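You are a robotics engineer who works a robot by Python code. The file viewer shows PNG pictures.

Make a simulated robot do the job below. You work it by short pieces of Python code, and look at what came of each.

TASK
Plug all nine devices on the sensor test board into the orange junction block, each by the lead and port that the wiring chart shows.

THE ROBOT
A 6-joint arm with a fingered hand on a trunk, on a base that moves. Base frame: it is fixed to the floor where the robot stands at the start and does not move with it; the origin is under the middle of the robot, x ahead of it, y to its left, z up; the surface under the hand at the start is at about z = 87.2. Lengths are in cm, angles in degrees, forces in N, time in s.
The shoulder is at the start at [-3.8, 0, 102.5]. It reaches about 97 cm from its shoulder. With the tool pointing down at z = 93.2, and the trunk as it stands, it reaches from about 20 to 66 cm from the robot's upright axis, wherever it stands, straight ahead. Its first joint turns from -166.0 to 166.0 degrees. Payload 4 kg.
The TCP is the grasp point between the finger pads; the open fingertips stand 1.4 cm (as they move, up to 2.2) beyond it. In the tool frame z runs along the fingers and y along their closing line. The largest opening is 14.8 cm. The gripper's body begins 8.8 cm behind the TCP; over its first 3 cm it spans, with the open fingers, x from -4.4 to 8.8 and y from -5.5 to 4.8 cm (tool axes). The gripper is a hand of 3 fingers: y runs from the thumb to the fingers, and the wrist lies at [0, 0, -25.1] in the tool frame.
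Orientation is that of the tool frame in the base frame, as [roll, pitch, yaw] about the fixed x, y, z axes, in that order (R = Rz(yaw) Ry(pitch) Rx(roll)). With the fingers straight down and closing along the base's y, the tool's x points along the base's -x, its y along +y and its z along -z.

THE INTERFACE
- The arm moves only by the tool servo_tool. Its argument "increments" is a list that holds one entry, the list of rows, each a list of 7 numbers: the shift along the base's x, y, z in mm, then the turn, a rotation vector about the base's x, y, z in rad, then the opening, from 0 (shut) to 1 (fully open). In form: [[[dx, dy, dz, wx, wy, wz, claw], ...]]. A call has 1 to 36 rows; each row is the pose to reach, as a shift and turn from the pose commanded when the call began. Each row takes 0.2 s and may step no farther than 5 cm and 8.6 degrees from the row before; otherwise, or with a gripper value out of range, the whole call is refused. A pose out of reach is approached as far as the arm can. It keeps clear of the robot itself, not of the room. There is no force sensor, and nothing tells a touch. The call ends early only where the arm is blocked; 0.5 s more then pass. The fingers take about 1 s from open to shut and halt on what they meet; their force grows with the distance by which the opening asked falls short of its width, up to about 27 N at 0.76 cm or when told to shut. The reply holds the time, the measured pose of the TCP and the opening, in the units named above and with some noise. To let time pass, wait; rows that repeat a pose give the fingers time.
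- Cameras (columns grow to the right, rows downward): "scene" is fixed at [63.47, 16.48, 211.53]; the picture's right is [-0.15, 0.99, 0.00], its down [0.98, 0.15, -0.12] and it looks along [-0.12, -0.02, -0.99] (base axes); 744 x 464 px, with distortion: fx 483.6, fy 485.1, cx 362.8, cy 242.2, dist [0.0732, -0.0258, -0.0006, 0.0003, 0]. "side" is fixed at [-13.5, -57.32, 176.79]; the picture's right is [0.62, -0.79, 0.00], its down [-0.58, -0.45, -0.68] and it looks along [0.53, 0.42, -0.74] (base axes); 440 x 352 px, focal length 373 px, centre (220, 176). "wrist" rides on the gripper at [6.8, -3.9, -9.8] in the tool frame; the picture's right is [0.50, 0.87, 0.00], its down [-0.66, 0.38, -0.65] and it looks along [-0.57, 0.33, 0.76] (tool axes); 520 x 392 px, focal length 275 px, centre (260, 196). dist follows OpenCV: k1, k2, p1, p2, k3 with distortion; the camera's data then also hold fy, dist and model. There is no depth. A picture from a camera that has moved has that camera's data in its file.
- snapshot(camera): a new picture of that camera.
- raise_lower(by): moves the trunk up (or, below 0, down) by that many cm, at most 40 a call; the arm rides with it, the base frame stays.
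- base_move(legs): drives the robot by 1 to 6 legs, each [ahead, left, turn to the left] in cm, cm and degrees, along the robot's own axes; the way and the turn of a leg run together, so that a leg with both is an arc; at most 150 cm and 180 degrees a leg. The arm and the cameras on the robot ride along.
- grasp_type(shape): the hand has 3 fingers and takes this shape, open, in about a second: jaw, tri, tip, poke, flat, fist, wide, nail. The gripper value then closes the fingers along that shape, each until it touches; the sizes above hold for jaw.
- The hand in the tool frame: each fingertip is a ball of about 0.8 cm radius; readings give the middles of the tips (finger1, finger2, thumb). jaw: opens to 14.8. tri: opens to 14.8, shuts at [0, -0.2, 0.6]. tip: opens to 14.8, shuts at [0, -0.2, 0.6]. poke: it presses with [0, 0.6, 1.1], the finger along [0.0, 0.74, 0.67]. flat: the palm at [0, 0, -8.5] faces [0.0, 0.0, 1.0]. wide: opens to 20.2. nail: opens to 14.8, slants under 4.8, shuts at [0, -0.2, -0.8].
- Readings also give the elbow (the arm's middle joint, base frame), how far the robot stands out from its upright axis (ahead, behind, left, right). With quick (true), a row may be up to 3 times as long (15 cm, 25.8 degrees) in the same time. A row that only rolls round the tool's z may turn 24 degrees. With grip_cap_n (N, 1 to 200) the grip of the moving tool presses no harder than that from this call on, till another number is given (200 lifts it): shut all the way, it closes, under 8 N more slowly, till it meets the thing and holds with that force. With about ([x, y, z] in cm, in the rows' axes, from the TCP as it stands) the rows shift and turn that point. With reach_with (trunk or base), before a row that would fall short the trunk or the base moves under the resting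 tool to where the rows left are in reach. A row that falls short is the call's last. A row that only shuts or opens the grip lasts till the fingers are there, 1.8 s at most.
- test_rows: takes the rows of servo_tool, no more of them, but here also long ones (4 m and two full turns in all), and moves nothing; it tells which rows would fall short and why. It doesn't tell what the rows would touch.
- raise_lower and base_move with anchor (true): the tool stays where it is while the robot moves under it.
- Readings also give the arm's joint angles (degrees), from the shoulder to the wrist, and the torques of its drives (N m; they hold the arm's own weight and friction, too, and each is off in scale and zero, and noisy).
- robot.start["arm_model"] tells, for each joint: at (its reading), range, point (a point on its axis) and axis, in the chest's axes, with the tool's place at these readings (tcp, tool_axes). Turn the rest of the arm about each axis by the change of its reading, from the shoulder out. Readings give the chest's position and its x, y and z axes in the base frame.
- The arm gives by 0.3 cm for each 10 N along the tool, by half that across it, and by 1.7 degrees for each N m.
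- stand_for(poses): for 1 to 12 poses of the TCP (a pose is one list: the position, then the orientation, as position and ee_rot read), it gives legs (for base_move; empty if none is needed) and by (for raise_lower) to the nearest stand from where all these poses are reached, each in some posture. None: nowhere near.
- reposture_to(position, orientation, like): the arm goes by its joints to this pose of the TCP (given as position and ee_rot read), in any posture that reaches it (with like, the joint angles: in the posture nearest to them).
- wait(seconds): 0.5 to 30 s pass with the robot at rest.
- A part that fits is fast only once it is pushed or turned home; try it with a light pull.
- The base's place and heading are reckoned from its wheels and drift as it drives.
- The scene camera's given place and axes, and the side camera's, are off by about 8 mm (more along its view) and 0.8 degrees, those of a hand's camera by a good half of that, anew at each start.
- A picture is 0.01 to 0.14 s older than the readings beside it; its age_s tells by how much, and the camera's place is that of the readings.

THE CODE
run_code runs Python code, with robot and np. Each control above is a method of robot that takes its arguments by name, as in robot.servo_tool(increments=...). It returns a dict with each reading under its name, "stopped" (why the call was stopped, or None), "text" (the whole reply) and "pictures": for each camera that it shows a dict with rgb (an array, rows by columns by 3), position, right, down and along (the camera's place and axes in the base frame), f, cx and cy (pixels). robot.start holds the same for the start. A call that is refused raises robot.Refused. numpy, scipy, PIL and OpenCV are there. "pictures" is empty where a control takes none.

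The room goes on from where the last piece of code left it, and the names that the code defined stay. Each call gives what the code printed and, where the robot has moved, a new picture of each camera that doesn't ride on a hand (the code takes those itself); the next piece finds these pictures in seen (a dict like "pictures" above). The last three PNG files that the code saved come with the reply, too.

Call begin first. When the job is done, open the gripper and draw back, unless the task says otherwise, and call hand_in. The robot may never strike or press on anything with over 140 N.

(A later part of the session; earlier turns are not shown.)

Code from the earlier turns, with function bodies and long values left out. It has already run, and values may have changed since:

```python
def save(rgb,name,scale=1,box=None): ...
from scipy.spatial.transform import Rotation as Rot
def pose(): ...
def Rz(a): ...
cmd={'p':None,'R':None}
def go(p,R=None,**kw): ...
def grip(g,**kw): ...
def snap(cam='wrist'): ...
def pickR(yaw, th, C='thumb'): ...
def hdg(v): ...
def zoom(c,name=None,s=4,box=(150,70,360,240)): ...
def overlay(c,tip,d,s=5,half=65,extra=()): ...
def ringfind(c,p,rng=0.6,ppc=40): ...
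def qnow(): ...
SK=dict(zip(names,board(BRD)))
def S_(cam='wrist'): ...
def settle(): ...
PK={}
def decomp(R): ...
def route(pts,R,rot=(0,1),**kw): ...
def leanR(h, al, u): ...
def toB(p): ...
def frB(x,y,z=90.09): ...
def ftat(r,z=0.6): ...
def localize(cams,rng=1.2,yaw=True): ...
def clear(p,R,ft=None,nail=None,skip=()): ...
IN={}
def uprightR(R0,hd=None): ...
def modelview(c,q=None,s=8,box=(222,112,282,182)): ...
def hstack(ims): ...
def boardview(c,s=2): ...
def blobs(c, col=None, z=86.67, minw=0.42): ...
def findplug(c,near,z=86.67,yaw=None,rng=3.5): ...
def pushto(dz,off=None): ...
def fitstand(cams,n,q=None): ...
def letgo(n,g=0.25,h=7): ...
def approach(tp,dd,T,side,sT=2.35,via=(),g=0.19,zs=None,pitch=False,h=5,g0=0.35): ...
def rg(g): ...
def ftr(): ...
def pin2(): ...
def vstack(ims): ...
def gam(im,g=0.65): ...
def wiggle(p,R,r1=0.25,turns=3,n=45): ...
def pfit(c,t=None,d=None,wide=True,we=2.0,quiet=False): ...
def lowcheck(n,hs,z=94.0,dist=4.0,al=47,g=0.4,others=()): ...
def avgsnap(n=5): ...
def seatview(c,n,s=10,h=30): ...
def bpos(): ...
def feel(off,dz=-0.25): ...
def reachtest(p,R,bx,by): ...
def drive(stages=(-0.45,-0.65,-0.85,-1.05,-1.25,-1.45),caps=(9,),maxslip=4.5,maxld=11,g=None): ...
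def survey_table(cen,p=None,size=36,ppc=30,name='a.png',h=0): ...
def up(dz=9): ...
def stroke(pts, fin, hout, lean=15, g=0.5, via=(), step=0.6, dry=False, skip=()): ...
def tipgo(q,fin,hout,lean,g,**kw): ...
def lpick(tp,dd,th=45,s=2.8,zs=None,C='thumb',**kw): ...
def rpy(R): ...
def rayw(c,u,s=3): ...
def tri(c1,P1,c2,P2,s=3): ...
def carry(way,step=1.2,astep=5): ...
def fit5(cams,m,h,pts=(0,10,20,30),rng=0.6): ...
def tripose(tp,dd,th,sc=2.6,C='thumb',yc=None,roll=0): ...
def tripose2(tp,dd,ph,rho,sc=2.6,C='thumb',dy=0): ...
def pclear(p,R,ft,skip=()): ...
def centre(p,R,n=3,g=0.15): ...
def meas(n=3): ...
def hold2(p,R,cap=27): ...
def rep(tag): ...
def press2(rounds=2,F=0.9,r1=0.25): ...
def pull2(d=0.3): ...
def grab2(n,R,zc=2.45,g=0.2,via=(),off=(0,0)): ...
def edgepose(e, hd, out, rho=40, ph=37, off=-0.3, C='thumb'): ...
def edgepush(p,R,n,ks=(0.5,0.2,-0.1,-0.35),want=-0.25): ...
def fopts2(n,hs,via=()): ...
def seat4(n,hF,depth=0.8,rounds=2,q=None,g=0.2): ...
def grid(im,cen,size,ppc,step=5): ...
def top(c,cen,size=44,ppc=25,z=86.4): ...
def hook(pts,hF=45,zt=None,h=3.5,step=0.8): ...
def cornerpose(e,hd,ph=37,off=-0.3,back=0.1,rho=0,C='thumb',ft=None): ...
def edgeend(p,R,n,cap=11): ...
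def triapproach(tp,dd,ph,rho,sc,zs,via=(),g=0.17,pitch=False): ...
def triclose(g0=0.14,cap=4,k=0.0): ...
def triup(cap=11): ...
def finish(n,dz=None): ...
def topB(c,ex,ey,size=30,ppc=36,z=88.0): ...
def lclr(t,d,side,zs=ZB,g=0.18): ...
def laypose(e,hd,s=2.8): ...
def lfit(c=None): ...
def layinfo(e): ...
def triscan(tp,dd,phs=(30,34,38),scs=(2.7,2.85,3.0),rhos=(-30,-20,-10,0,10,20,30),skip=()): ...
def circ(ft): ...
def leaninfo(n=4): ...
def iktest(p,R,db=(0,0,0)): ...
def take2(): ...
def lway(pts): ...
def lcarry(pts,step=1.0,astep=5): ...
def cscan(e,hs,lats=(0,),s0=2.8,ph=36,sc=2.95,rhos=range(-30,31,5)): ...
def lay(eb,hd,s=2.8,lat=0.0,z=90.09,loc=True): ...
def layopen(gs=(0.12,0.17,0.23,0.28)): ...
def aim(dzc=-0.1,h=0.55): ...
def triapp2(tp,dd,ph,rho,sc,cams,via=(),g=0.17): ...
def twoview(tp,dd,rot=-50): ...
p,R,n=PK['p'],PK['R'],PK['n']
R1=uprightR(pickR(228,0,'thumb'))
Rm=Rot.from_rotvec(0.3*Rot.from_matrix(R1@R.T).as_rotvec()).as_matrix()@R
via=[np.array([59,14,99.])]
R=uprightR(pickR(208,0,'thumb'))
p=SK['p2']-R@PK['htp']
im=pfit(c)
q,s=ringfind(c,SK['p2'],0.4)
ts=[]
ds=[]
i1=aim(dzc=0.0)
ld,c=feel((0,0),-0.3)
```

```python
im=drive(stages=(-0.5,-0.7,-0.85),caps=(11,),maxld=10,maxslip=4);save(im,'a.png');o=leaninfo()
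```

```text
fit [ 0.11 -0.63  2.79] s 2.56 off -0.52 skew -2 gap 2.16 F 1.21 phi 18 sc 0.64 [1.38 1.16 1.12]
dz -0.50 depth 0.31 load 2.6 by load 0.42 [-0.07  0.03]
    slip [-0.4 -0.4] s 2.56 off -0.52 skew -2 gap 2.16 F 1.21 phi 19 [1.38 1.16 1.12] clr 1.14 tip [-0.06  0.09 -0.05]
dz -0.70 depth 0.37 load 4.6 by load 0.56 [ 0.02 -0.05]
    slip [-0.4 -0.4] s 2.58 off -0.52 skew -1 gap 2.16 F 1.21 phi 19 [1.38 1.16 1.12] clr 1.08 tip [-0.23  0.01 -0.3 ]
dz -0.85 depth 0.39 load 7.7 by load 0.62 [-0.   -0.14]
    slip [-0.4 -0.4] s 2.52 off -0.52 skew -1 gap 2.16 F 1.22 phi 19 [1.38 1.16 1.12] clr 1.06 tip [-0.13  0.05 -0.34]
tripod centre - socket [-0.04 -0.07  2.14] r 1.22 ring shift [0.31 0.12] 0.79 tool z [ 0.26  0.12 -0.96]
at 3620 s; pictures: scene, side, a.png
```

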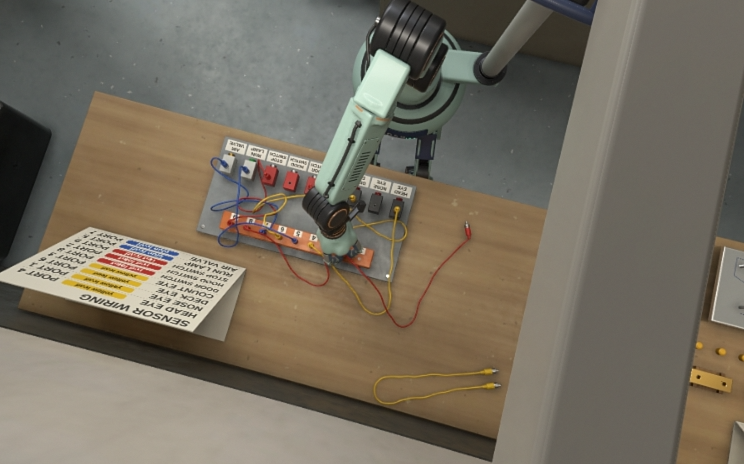

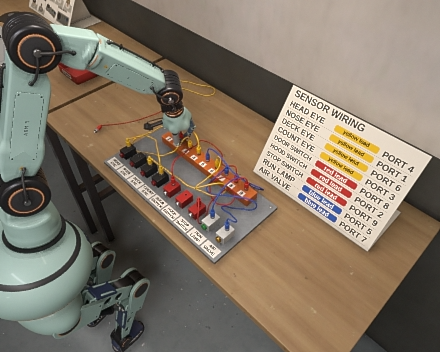

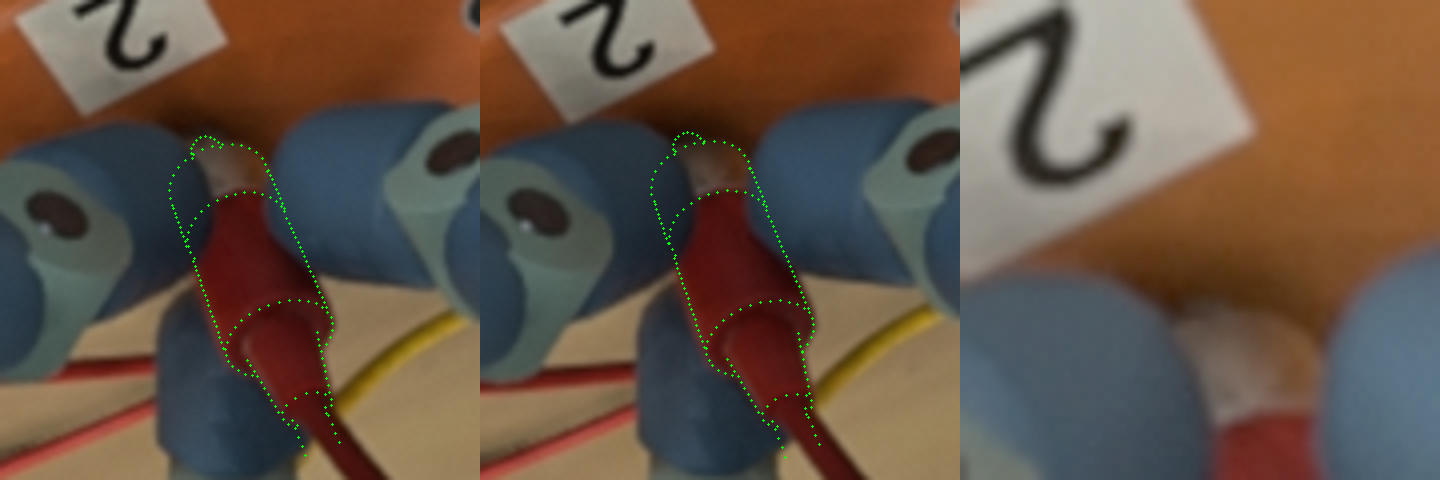

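```python
IN['off']=np.array([0.05,0.08]);pushto(-0.95);wiggle(cmd['p'].copy(),cmd['R'],r1=0.17,turns=2,n=20);pushto(-0.95);print(ftr())
im=drive(stages=(-1.15,-1.3),caps=(),maxld=13,maxslip=4);save(im,'a.png');o=leaninfo()
```

```text
dz -0.95 depth 0.44 load 8.6 by load 0.69 [-0.01 -0.17]
dz -0.95 depth 0.66 load 7.9 by load 0.71 [-0.04 -0.09]
[1.38 1.16 1.1 ]
fit [ 0.03 -0.89  2.56] s 2.48 off -0.64 skew -4 gap 2.16 F 1.06 phi 23 sc 0.62 [1.38 1.16 1.1 ]
dz -1.15 depth 0.68 load 12.7 by load 0.77 [-0.08 -0.06]
    slip [-0.2 -0.4] s 2.46 off -0.60 skew -4 gap 2.16 F 1.10 phi 23 [1.38 1.16 1.1 ] clr 0.82 tip [-0.32 -0.04 -0.41]
dz -1.30 depth 0.73 load 14.2 by load 0.87 [-0.12 -0.06]
    slip [ 0.2 -0.2] s 2.40 off -0.63 skew -5 gap 2.16 F 1.07 phi 23 [1.38 1.16 1.1 ] clr 0.77 tip [-0.31 -0.21 -0.42]
tripod centre - socket [-0.1   0.09  1.82] r 1.22 ring shift [0.27 0.23] 0.74 tool z [ 0.26  0.12 -0.96]
at 3627 s; pictures: scene, side, a.png
```

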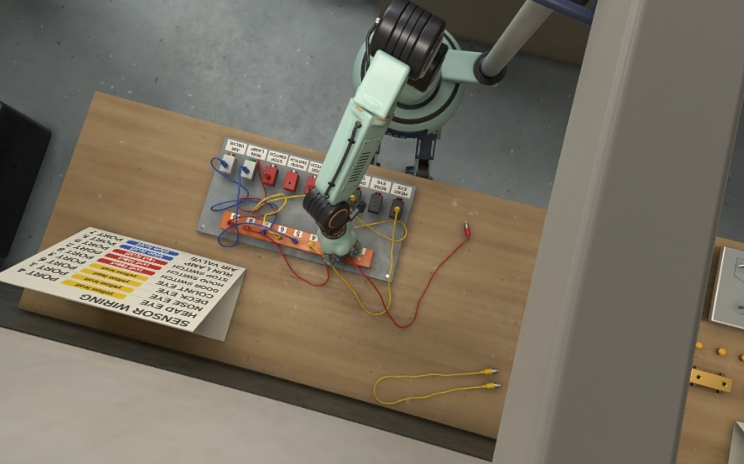

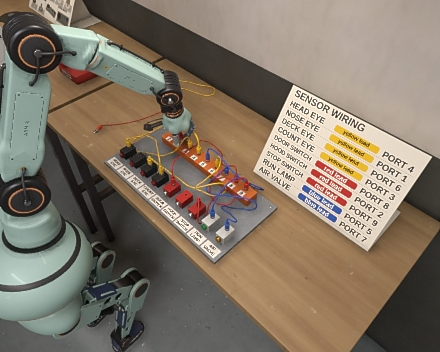

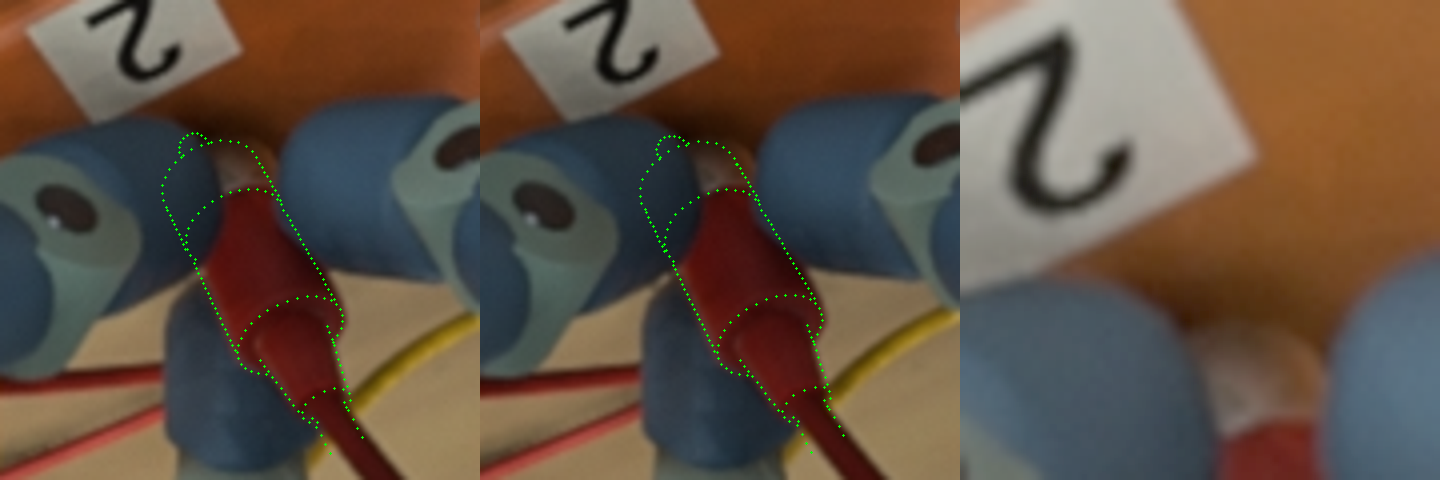

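```python
go(cmd['p']+[0,0,0.5],step=0.2,hold=1);grip(0.17);c=avgsnap(3);t,d=fitstand([c],'p2',IN['qs']);print(ftr())
save(hstack([gam(overlay(c,t,d,s=6,half=50)),gam(zoom(c,s=6,box=(200,100,300,200)))]),'a.png')
```

```text
p2 stand fit [-0.26  0.    0.28 -0.09 -0.29] 0.69
[2.12 2.02 2.19]
at 3629 s; pictures: scene, side, a.png
```

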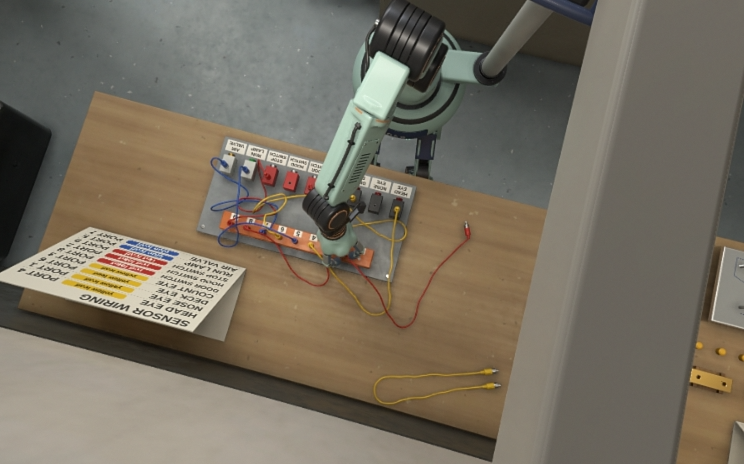

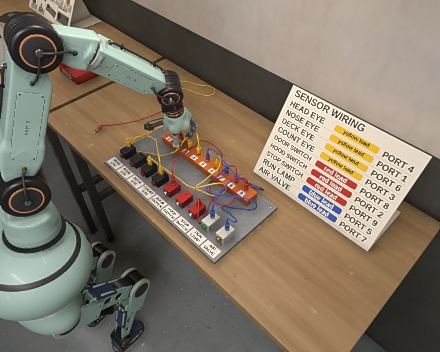

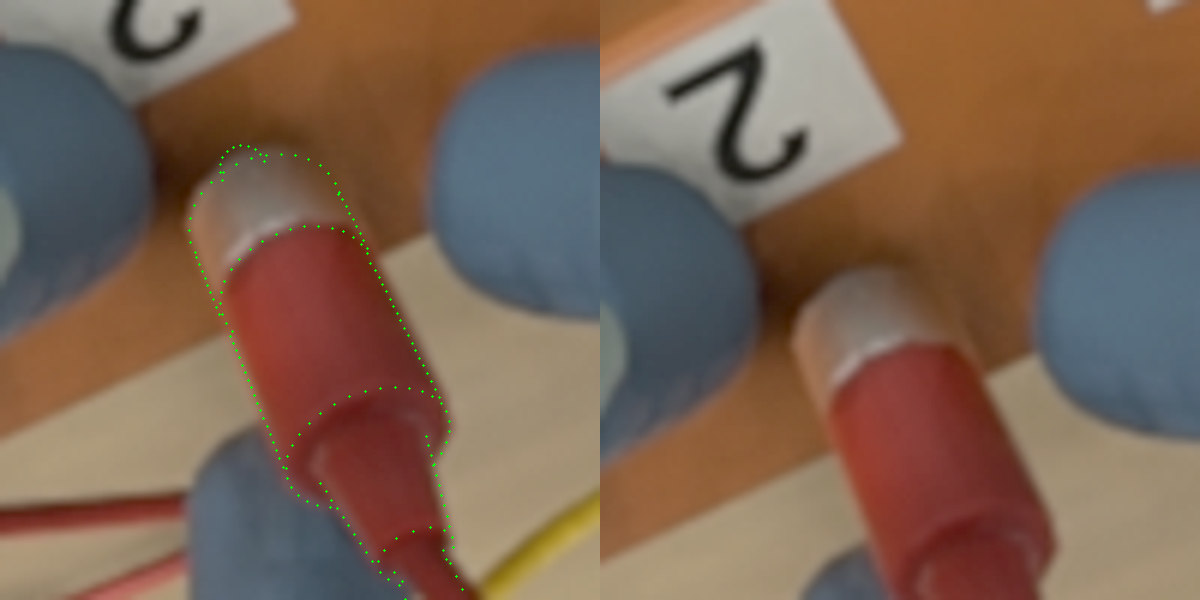

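```python
def seat5(n,hF,depth=0.5,g=0.18,off=(0,0),cap=18):
    q=IN['qs'];R=pickR(hF,0,'thumb');p=np.array([q[0]+off[0],q[1]+off[1],90.09+2.4+0.88-depth])
    cl=pclear(p-[0,0,0.5],R,ftat(rg(g)),skip=(n,));print(cl)
    if cl[0]<0.15: raise RuntimeError('neighbour in the way')
    go(p,R,g=g,step=0.25,astep=3,hold=1);settle();c0=S_();p=centre(p,R,n=2);go(p,R,hold=1)
    grip(0,grip_cap_n=4);grip(0,grip_cap_n=9);print(ftr(),'hand-socket',(pose()[0]-q)[:2])
    grip(0,grip_cap_n=cap);settle();P0,t0,c1=meas();IN.update(hp=p,hR=R,P0=P0,ht0=t0,b=0.0)
    for dz in (0.3,0.55,0.8,1.0):
        go(p-[0,0,dz],R,step=0.2,hold=2);z,ld=rep('dz %.2f'%dz);print(ftr())
        if ftr().min()<0.75 or ld>15: break
    IN['b']=z;c2=S_();return hstack([gam(zoom(k,s=4,box=(195,95,305,215)),0.6) for k in (c0,c1,c2)])
im=seat5('p2',202,0.5,off=(-0.05,0.15));save(im,'a.png')
```

```text
(2.27, 'p3', 8)
radii [1.23 1.46 1.21] off [ 0.14 -0.09]
radii [1.44 1.29 1.23] off [0.05 0.12]
[1.31 1.3  1.19] hand-socket [0.07 0.21]
dz 0.30 -0.06 (6) | [1.07 1.2  1.17]
dz 0.55 -0.07 (13) | [1.07 1.27 1.17]
dz 0.80 -0.26 (13) | [1.08 1.27 1.17]
dz 1.00 -0.42 (14) | [1.08 1.27 1.11]
at 3645 s; pictures: scene, side, a.png
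```

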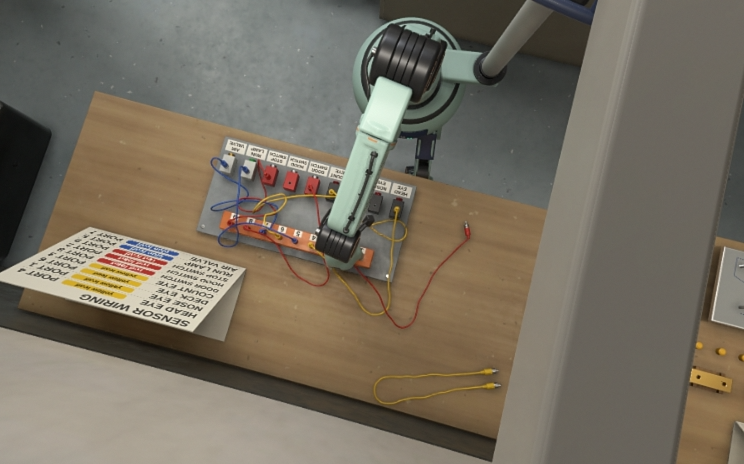

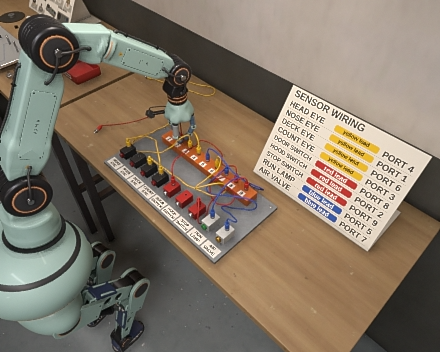

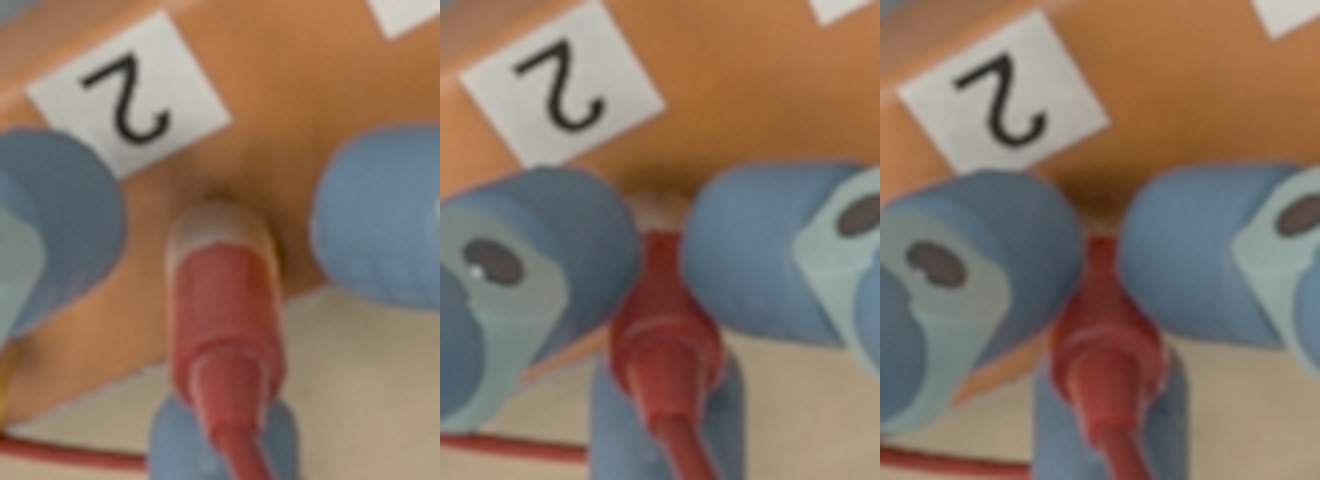

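```python
grip(0,grip_cap_n=23);press2(1,F=0.8);letgo('p2',g=0.22,h=7)
go(cmd['p']+[4,2,1],g=0.6)
im=lowcheck('p2',(40,45,50,55),z=95,dist=6.5,al=45,g=0.6);c=avgsnap();save(vstack([seatview(c,k,s=8,h=24) for k in ('p2','p3','p4')]),'a.png');save(c['rgb'],'b.png',2)
```

```text
press -0.51 (17) | wig -0.57 (19) | free -0.62 (1) | [1.08 1.14 1.23]
40 (2.33, 'block', 14) True
at 3665 s; pictures: scene, side, a.png, b.png
```

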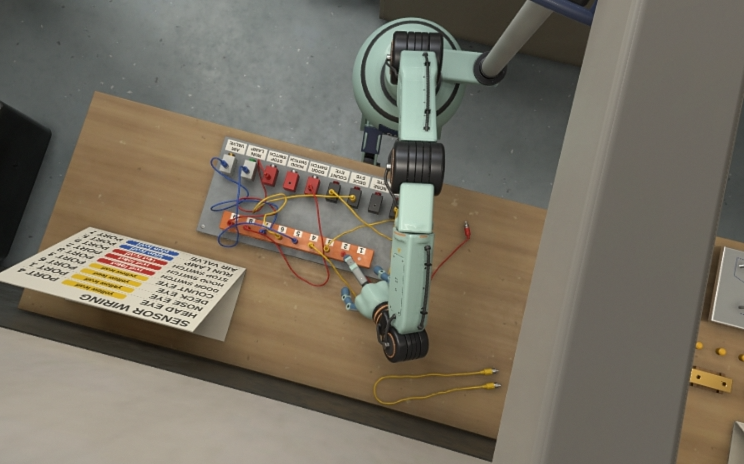

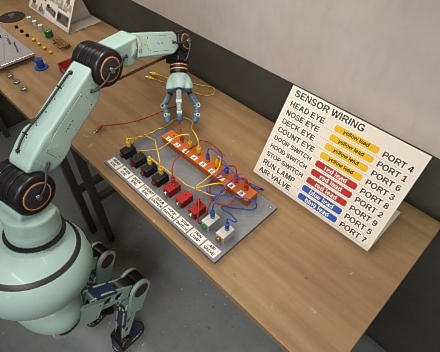

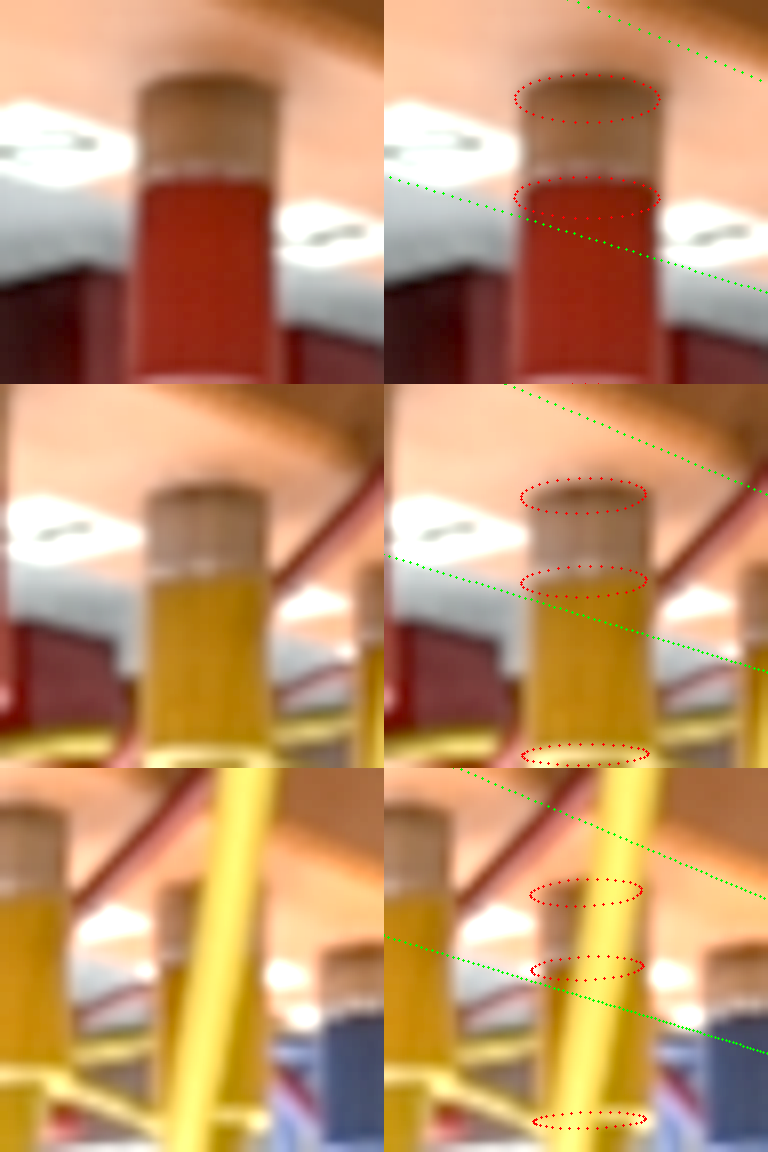

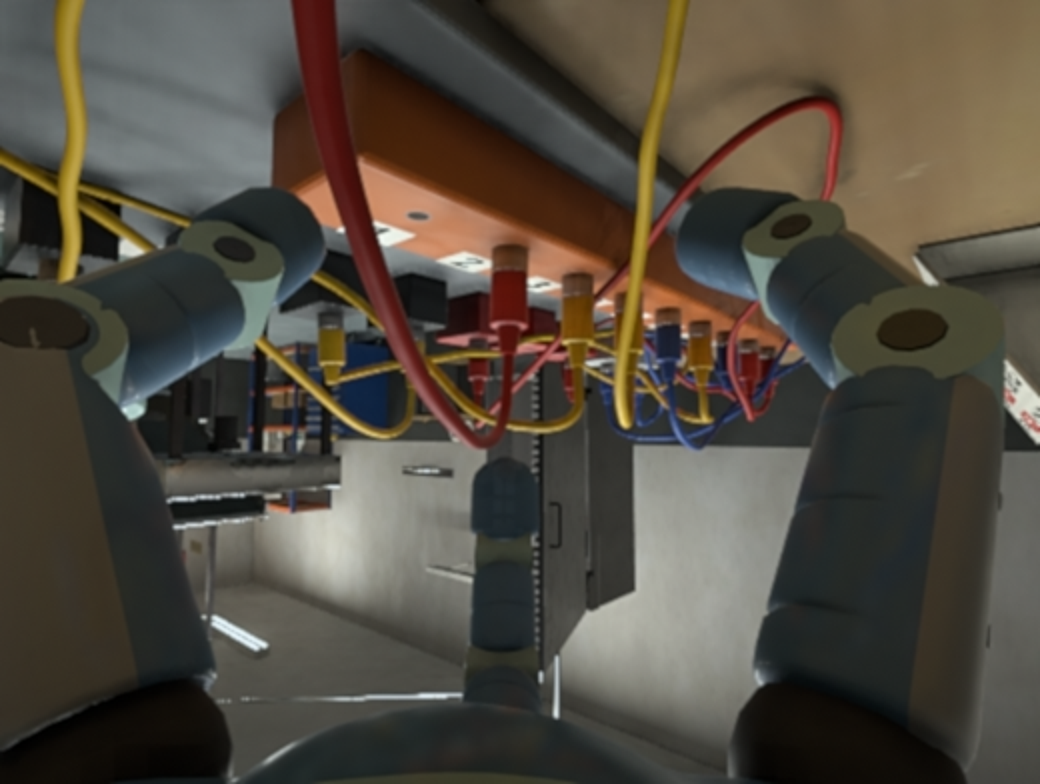

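```python
R0=cmd['R'];Rm=Rot.from_rotvec(0.4*Rot.from_matrix(pickR(decomp(R0)[0],0).dot(np.eye(3))@R0.T).as_rotvec()).as_matrix()@R0 if False else leanR(40,25,[0.87,-0.5])
go(cmd['p']+[3,2,3],Rm,step=1.5);go(cmd['p']+[0,2,6],step=2)
route([np.array([52,32,104.]),np.array([42,39,95.])],pickR(262,0),g=0.6);settle();c=avgsnap(3);print([b[0].round(1) for b in blobs(c,None,86.67)],qnow());save(c['rgb'],'a.png',2)
```

```text
[array([43. , 40.4, 86.7]), array([67.8, 69. , 86.7]), array([62.1, 89.2, 86.7])] [-29.1   1.3 117.2  -6.6  51.9 -50.1]
at 3674 s; pictures: scene, side, a.png
```

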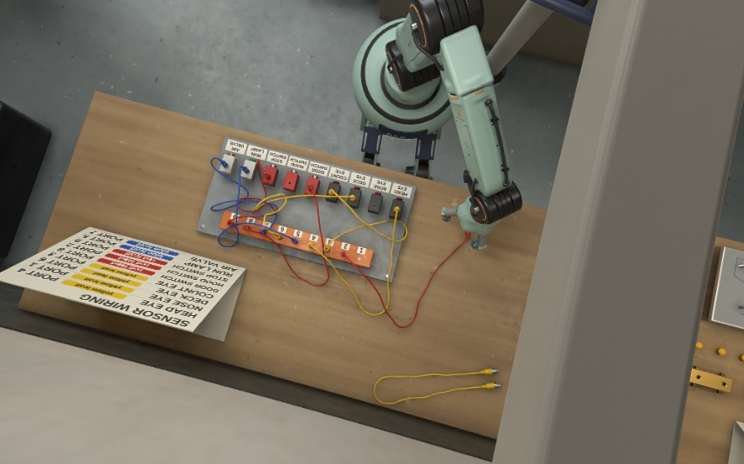

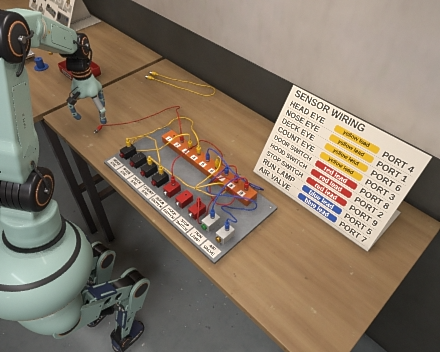

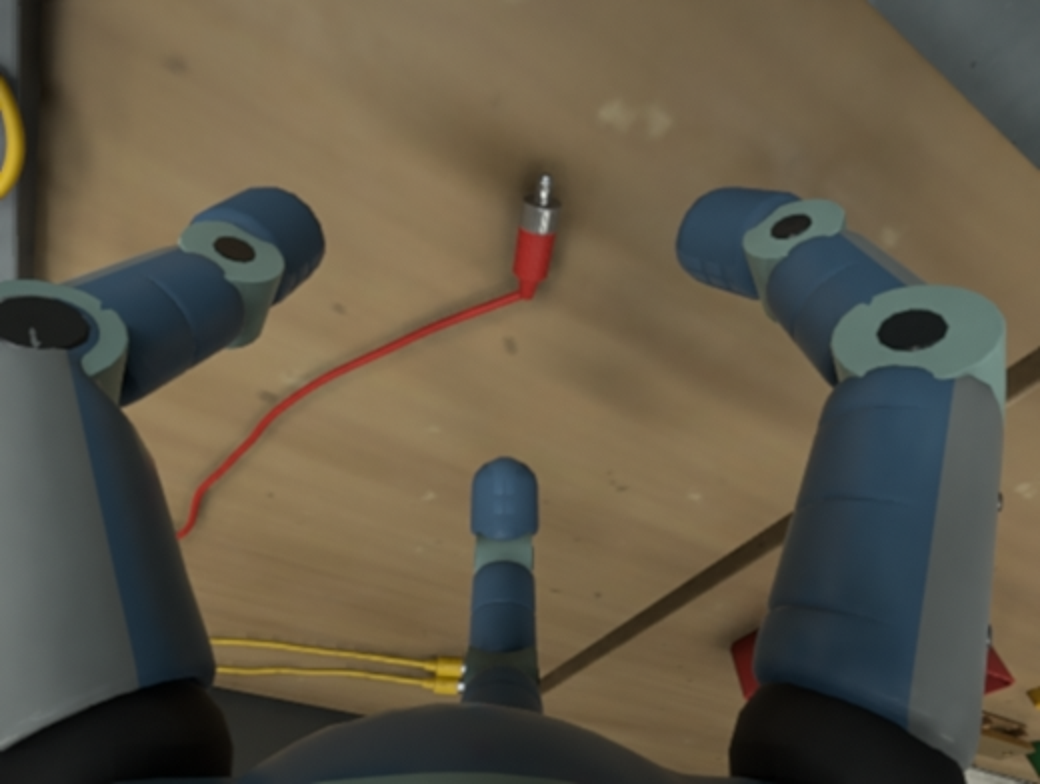

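```python
tp,dd=findplug(c,(43,40.4),yaw=190,rng=1.5)
im=approach(tp,dd,'thumb',+1,sT=2.35,g=0.19,g0=0.35);i2=take2();save(hstack([im,i2,PK['low']['rgb']]),'b.png')
eN=frB(-12.8,18.6);h0=hdg(PK['dd'])%360
im=lcarry([(43.5,34,91,h0),(45,26,95,188),(44,19,94.8,186),(eN[0]+0.2,eN[1],92.6,186)]);sc=snap('scene');save(im,'a.png');save(top(sc,(55,22),size=50,ppc=18),'c.png')
```

```text
plug [40.   39.65 86.67] -165.8 0.76
5cm [40.09 39.6  86.67] -166.1 -0.0 0.76
2.0 [40.04 39.63 86.67] -166.4 -0.0 0.71 off [-0.05  0.02  0.  ] (10.99, 'board', 19)
0.4 [40.09 39.73 86.67] -165.7 -0.0 0.7 off [0.03 0.13 0.  ] (11.13, 'board', 19)
press 0.22 0.40 cap2 [ 1.2   0.74 -1.43  0.82 -0.01 -1.77] cap [ 1.11  0.69 -1.17  0.76  0.   -1.76]
hfit tip [ 2.52 -0.89  1.28] dir [ 0.99 -0.14  0.03] phi 88.3 score 0.65 dist [1.46 1.36 1.45] s [1.55 3.88 2.39]
U-T offset 0.83 (T 2.39 U 1.55 L 3.88) pinch s 1.97 off 0.60 gap 2.78
hfit tip [ 2.44 -0.86  1.43] dir [ 0.99 -0.15  0.05] phi 87.4 score 0.66 dist [1.5  1.37 1.52] s [1.49 3.82 2.32]
(np.float64(1.9059185400974257), np.float64(0.7282565127151414), np.float64(2.77758888246623))
None [  7.  -5. 126.   2.  48. -96.] [(7.79, 'plug HEAD'), (4.62, 'plug HEAD'), (2.08, 'plug HEAD'), (1.39, 'plug HEAD')]
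hfit tip [ 2.54 -1.01  1.24] dir [ 0.98 -0.18  0.03] phi 88.3 score 0.71 dist [1.5  1.37 1.41] s [1.64 3.96 2.39]
hfit tip [ 2.58 -1.02  1.2 ] dir [ 0.98 -0.18  0.02] phi 88.7 score 0.72 dist [1.49 1.39 1.39] s [1.67 3.99 2.42]
hfit tip [ 2.55 -1.    1.29] dir [ 0.98 -0.17  0.04] phi 87.9 score 0.72 dist [1.52 1.39 1.26] s [1.64 3.97 2.42]
hfit tip [ 2.66 -1.09  1.11] dir [ 0.98 -0.19  0.03] phi 88.5 score 0.72 dist [1.49 1.42 1.17] s [1.77 4.1  2.5 ]
at 3695 s; pictures: scene, side, b.png, a.png, c.png
```

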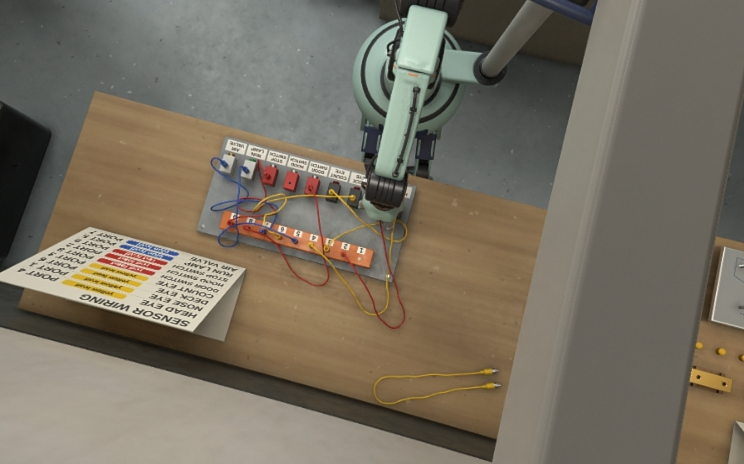

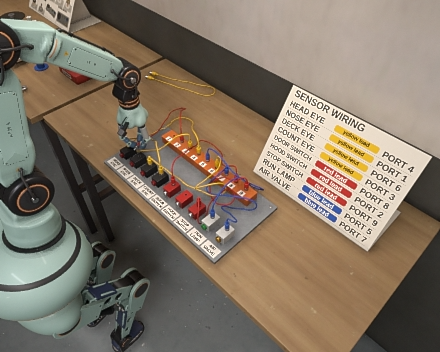

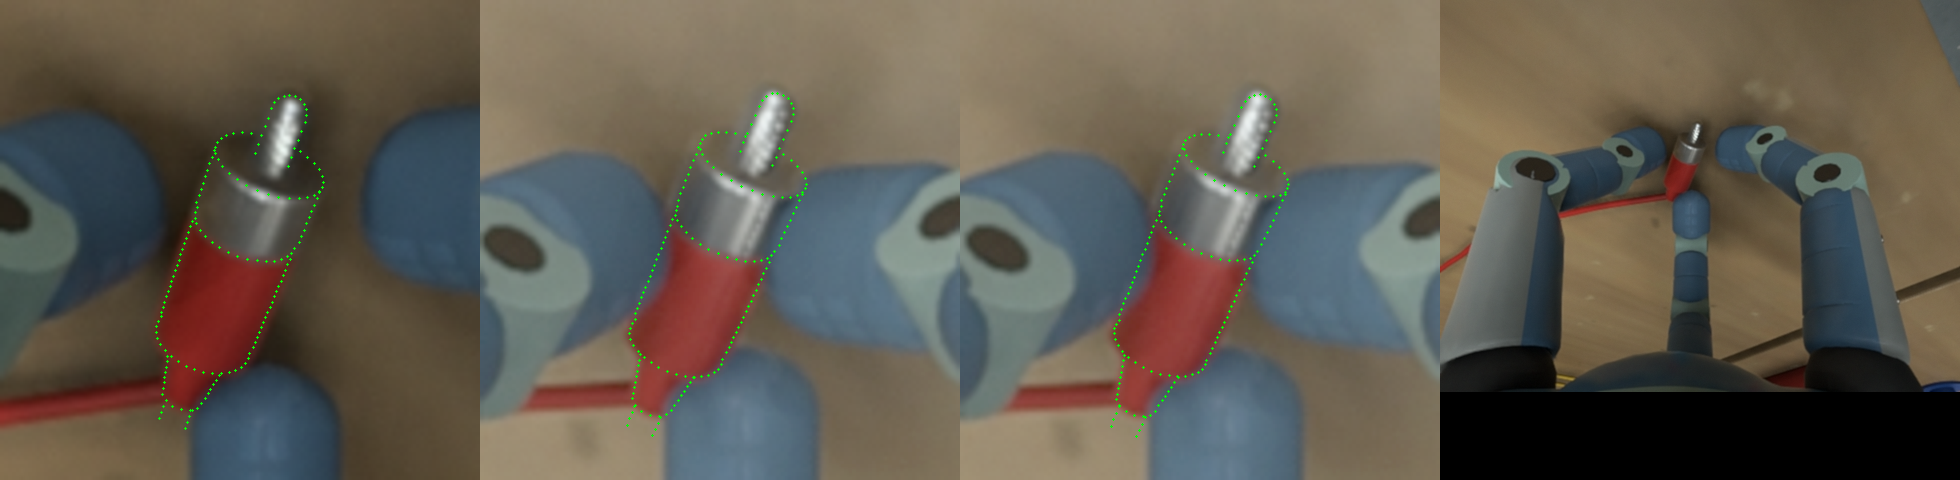

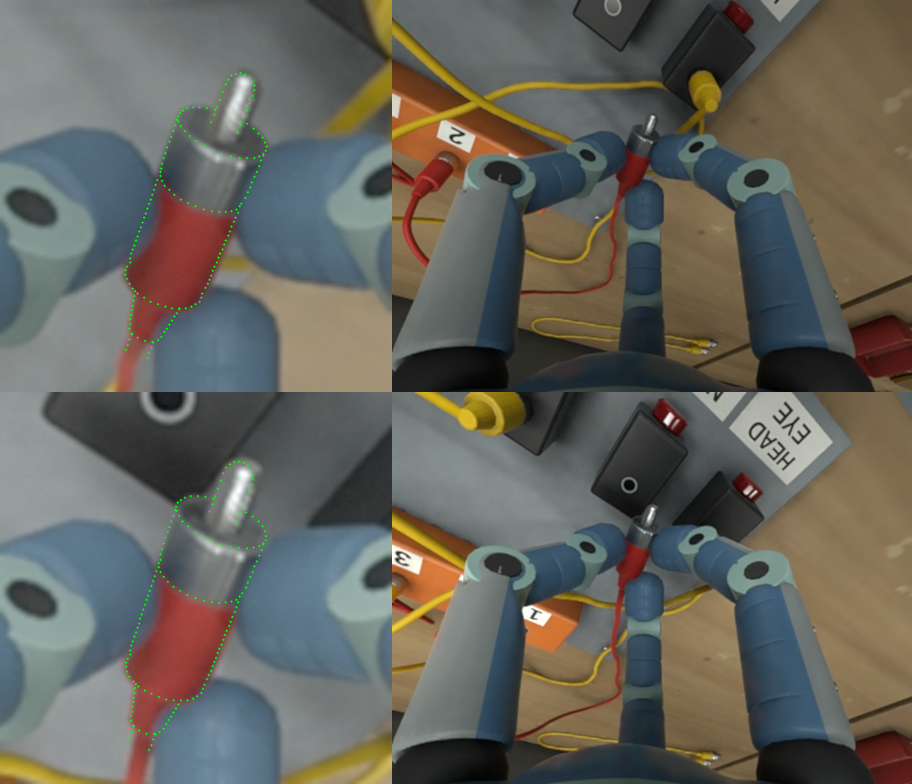

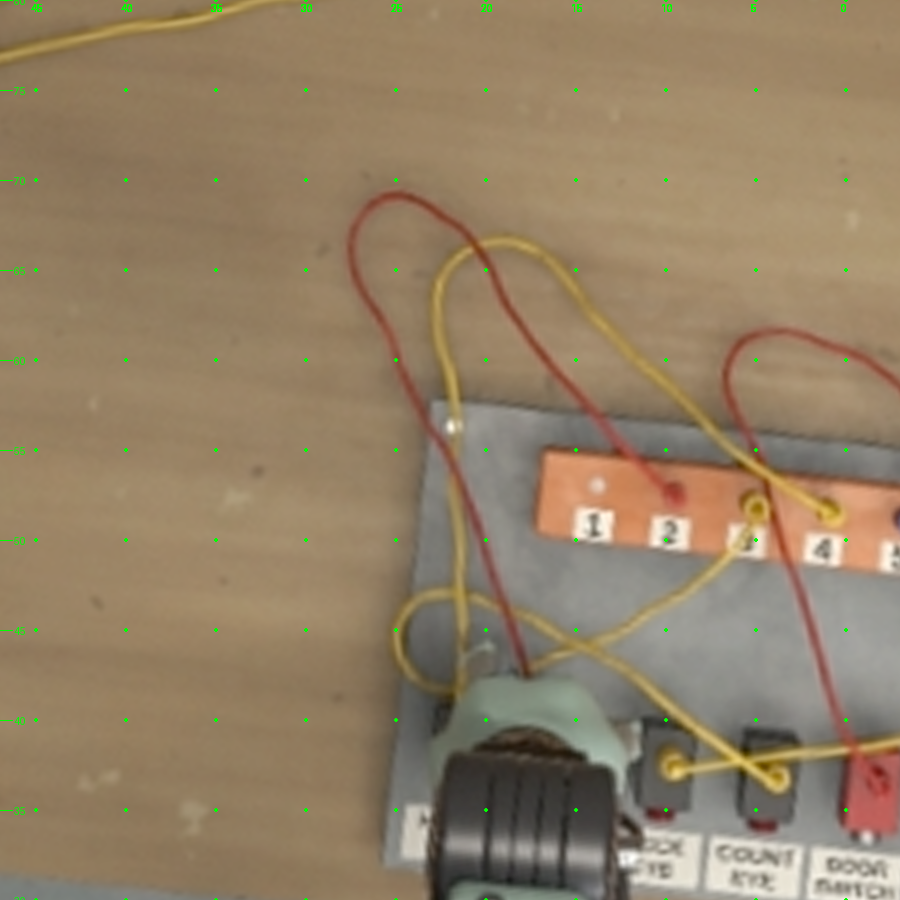

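```python
im=lay((-12.8,18.6),190,2.95,-0.4);save(im,'b.png');print([pclear(cmd['p'],cmd['R'],ftat(rg(g))) for g in (0.17,0.22,0.26)])
tp,dd,im=layopen(gs=(0.12,0.17,0.22));save(im,'a.png')
```

```text
too few 1
hfit tip [ 2.66 -1.1   1.1 ] dir [ 0.98 -0.19  0.03] phi 88.5 score 0.71 dist [1.49 1.42 1.17] s [1.78 4.1  2.51]
hfit tip [ 2.64 -1.08  1.15] dir [ 0.98 -0.19  0.03] phi 88.2 score 0.71 dist [1.49 1.4  1.2 ] s [1.76 4.08 2.48]
hfit tip [ 2.67 -1.1   1.08] dir [ 0.98 -0.19  0.02] phi 88.7 score 0.72 dist [1.49 1.42 1.16] s [1.79 4.11 2.52]
[40.92 16.92 91.74] (0.21, 'NOSE', 14)
err [ 0.12 -0.15  0.05] corner at s 2.82 lateral -0.57 (left +) axis z 91.19
err [ 0.07 -0.05  0.08] corner at s 2.95 lateral -0.33 (left +) axis z 90.76
[(1.65, 'HEAD', 1), (1.69, 'HEAD', 1), (1.73, 'HEAD', 0)]
[-15.53  17.68  90.75] -172.5 0.77 corner s 2.88 lat -0.12
at 3701 s; pictures: scene, side, b.png, a.png
```

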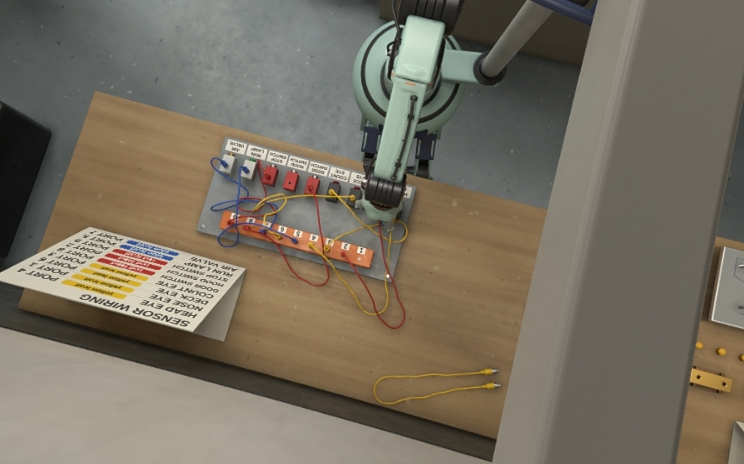

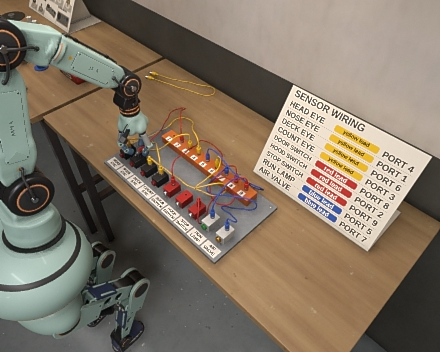

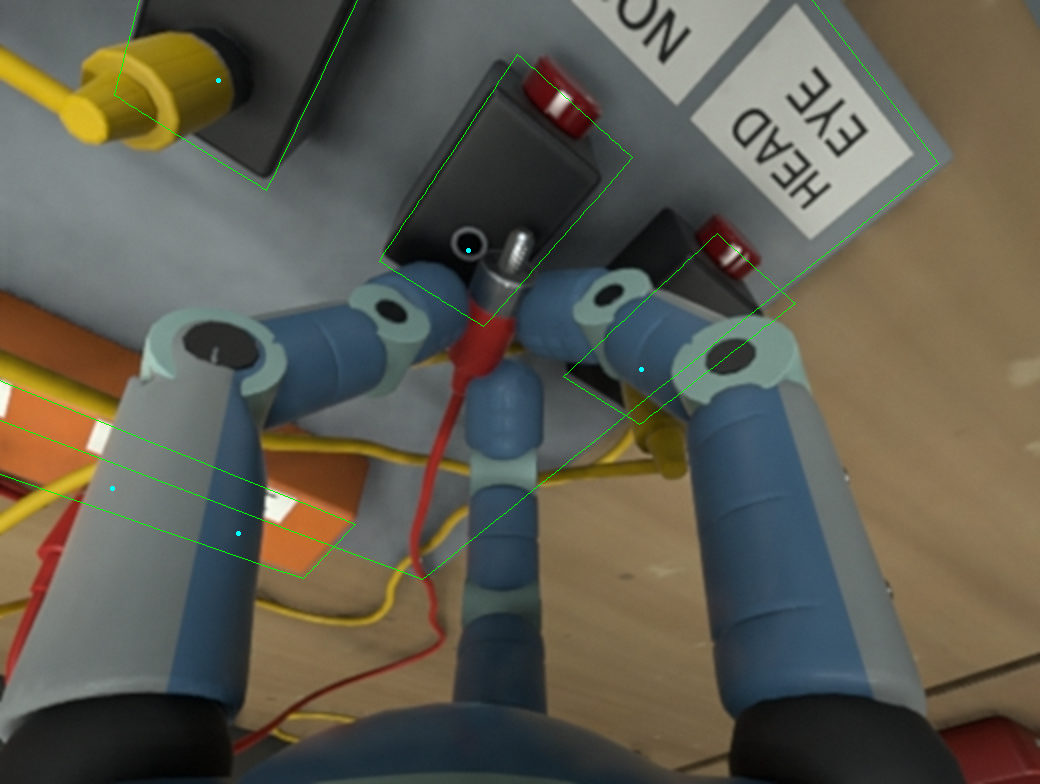

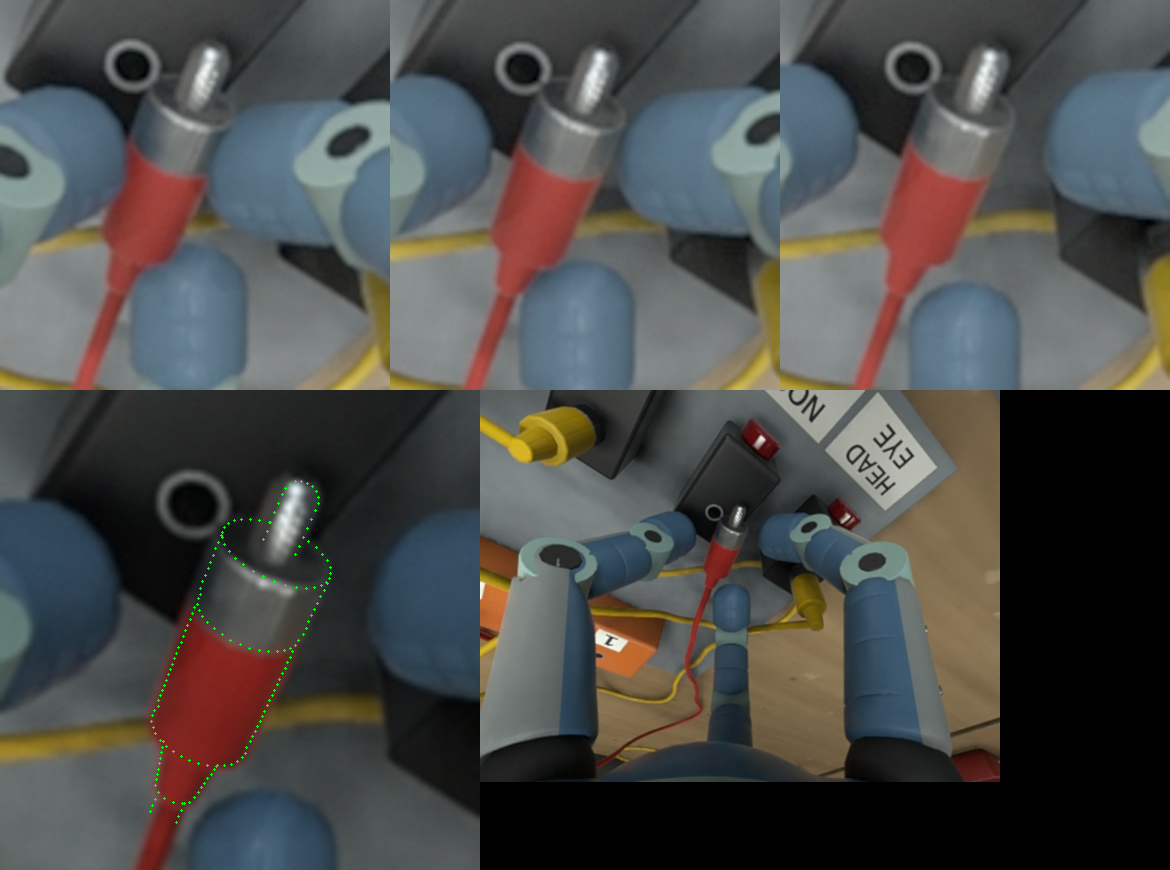

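```python
def twoview2(tp,dd,rot=-50):
    c1=avgsnap(3);go(cmd['p']+[0,0,5],step=1,hold=1);go(cmd['p']+[1,0,0.3],Rz(rot)@cmd['R'],g=0.45,hold=1);settle();c2=avgsnap(3)
    Q=[ringfind(k,SK['NOSE'],0.5) for k in (c1,c2)];print([(q-SK['NOSE'],round(s,2)) for q,s in Q])
    t5,d5=fit5([c1,c2],tp-2.7*dd,hdg(dd),pts=(-15,-5,0,5));print(toB(t5))
    save(hstack([overlay(c1,t5,d5,s=4,half=60),overlay(c2,t5,d5,s=4,half=60),c2['rgb']]),'a.png');return c1,c2,t5,d5
c1,c2,t5,d5=twoview2(tp,dd);triscan(t5,d5,phs=(40,),scs=(2.85,3.0))
for r in (-10,0,10,20):
    p,R=tripose2(t5,d5,40,r,2.9);print(r,clear(p,R,ftat(rg(0.17))),clear(p,R,ftat(1.35)),pclear(p,R,ftat(rg(0.17))),pclear(p+[0,0,2],R,ftat(rg(0.25))))
```

```text
[(array([-0.01, -0.1 ,  0.  ]), 1.42), (array([-0.08, -0.01,  0.  ]), 1.06)]
fit5 [38.15 16.23 90.78] hdg -171.8 pitch -0.6 sc 0.76 mid z 90.75
[-15.57  17.66  90.78]
40 2.85 [(-30, -0.44), (-20, -0.39), (-10, -0.35), (0, -0.28), (10, -0.28), (20, -0.15), (30, -0.07)]
40 3.0 [(-30, -0.29), (-20, -0.25), (-10, -0.21), (0, -0.18), (10, -0.19), (20, -0.07), (30, -0.03)]
-10 (-0.05, 'HEAD', 1) (-0.3, 'NOSE', 7) (1.02, 'HEAD', 1) (0.75, 'HEAD', 1)
0 (-0.31, 'HEAD', 1) (-0.21, 'NOSE', 7) (1.05, 'HEAD', 1) (0.79, 'HEAD', 1)
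10 (-0.3, 'HEAD', 1) (-0.08, 'NOSE', 7) (1.14, 'HEAD', 1) (0.9, 'HEAD', 1)
20 (-0.17, 'HEAD', 1) (0.08, 'NOSE', 0) (1.25, 'HEAD', 2) (1.07, 'HEAD', 1)
at 3705 s; pictures: scene, side, a.png
```

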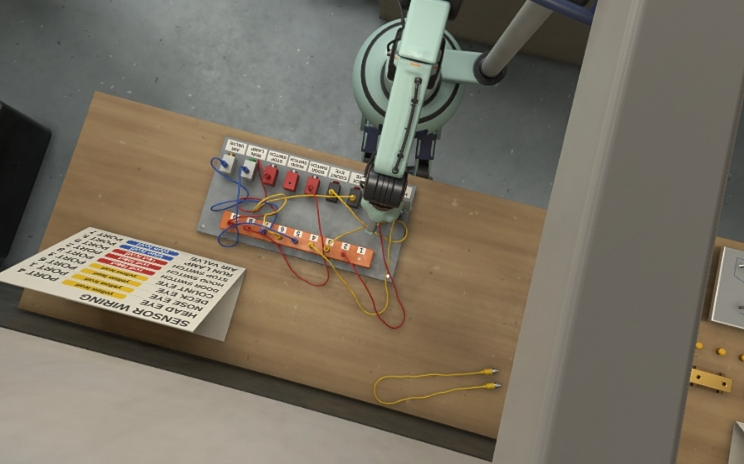

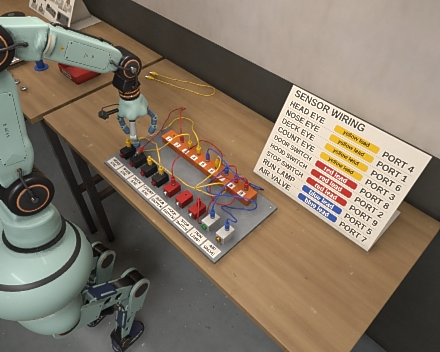

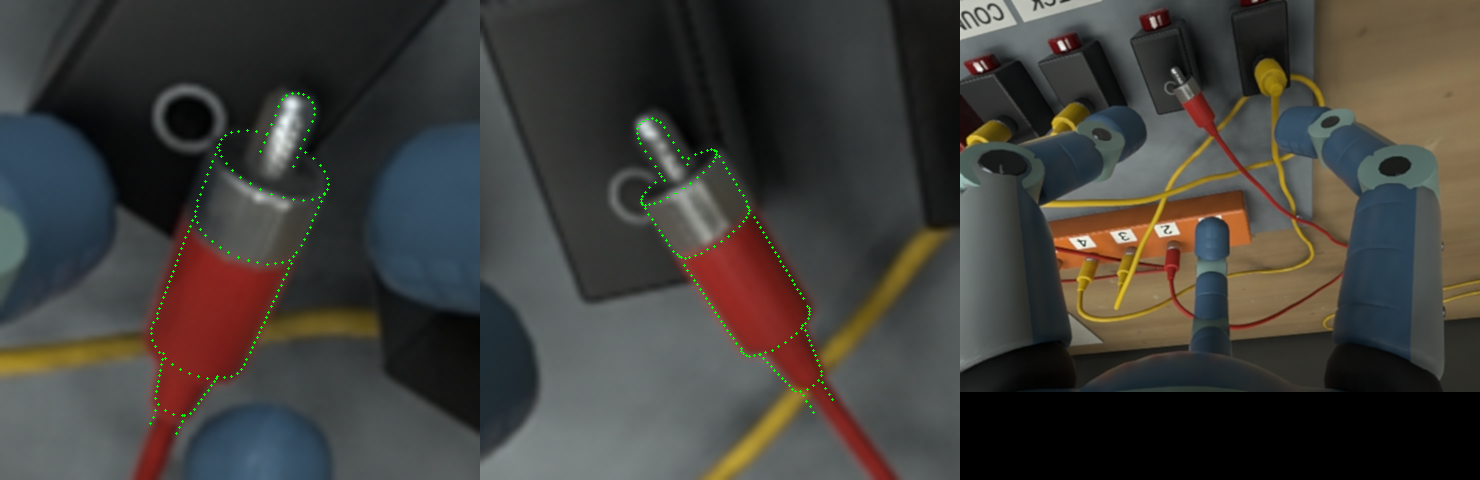

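```python
via=[cmd['p']+[1,0,2]]
im=triapp2(t5,d5,40,24,2.93,[c1,c2],via,g=0.155);save(im,'b.png')
im=triclose(g0=0.135);save(im,'a.png');print(pin2(),ftr())
```

```text
fit5 [38.1  16.18 90.98] hdg -171.3 pitch -1.7 sc 0.77 mid z 90.91
1.9 off [-0.05 -0.03  0.15] (-0.07, 'HEAD', 1) (-0.01, 'NOSE', 0)
fit5 [38.07 16.18 90.99] hdg -171.2 pitch -1.8 sc 0.78 mid z 90.91
0.9 off [-0.03  0.01  0.  ] (-0.09, 'HEAD', 1) (-0.0, 'NOSE', 0)
load [1.1 1.8] err [ 0.26 -0.12 -0.04]
fit [ 0.22 -1.89  2.84] s 3.42 off -0.41 skew 3 gap 2.49 F 1.09 phi 44 sc 0.70 [1.43 1.5  1.27]
[[1.18, 0.81, 0.65], [-1.31, 0.74, 0.7], [0.04, -1.27, 0.64]]
s 3.42 off -0.41 skew 3 gap 2.49 F 1.09 phi 44 [1.43 1.5  1.27]
at 3716 s; pictures: scene, side, b.png, a.png
```

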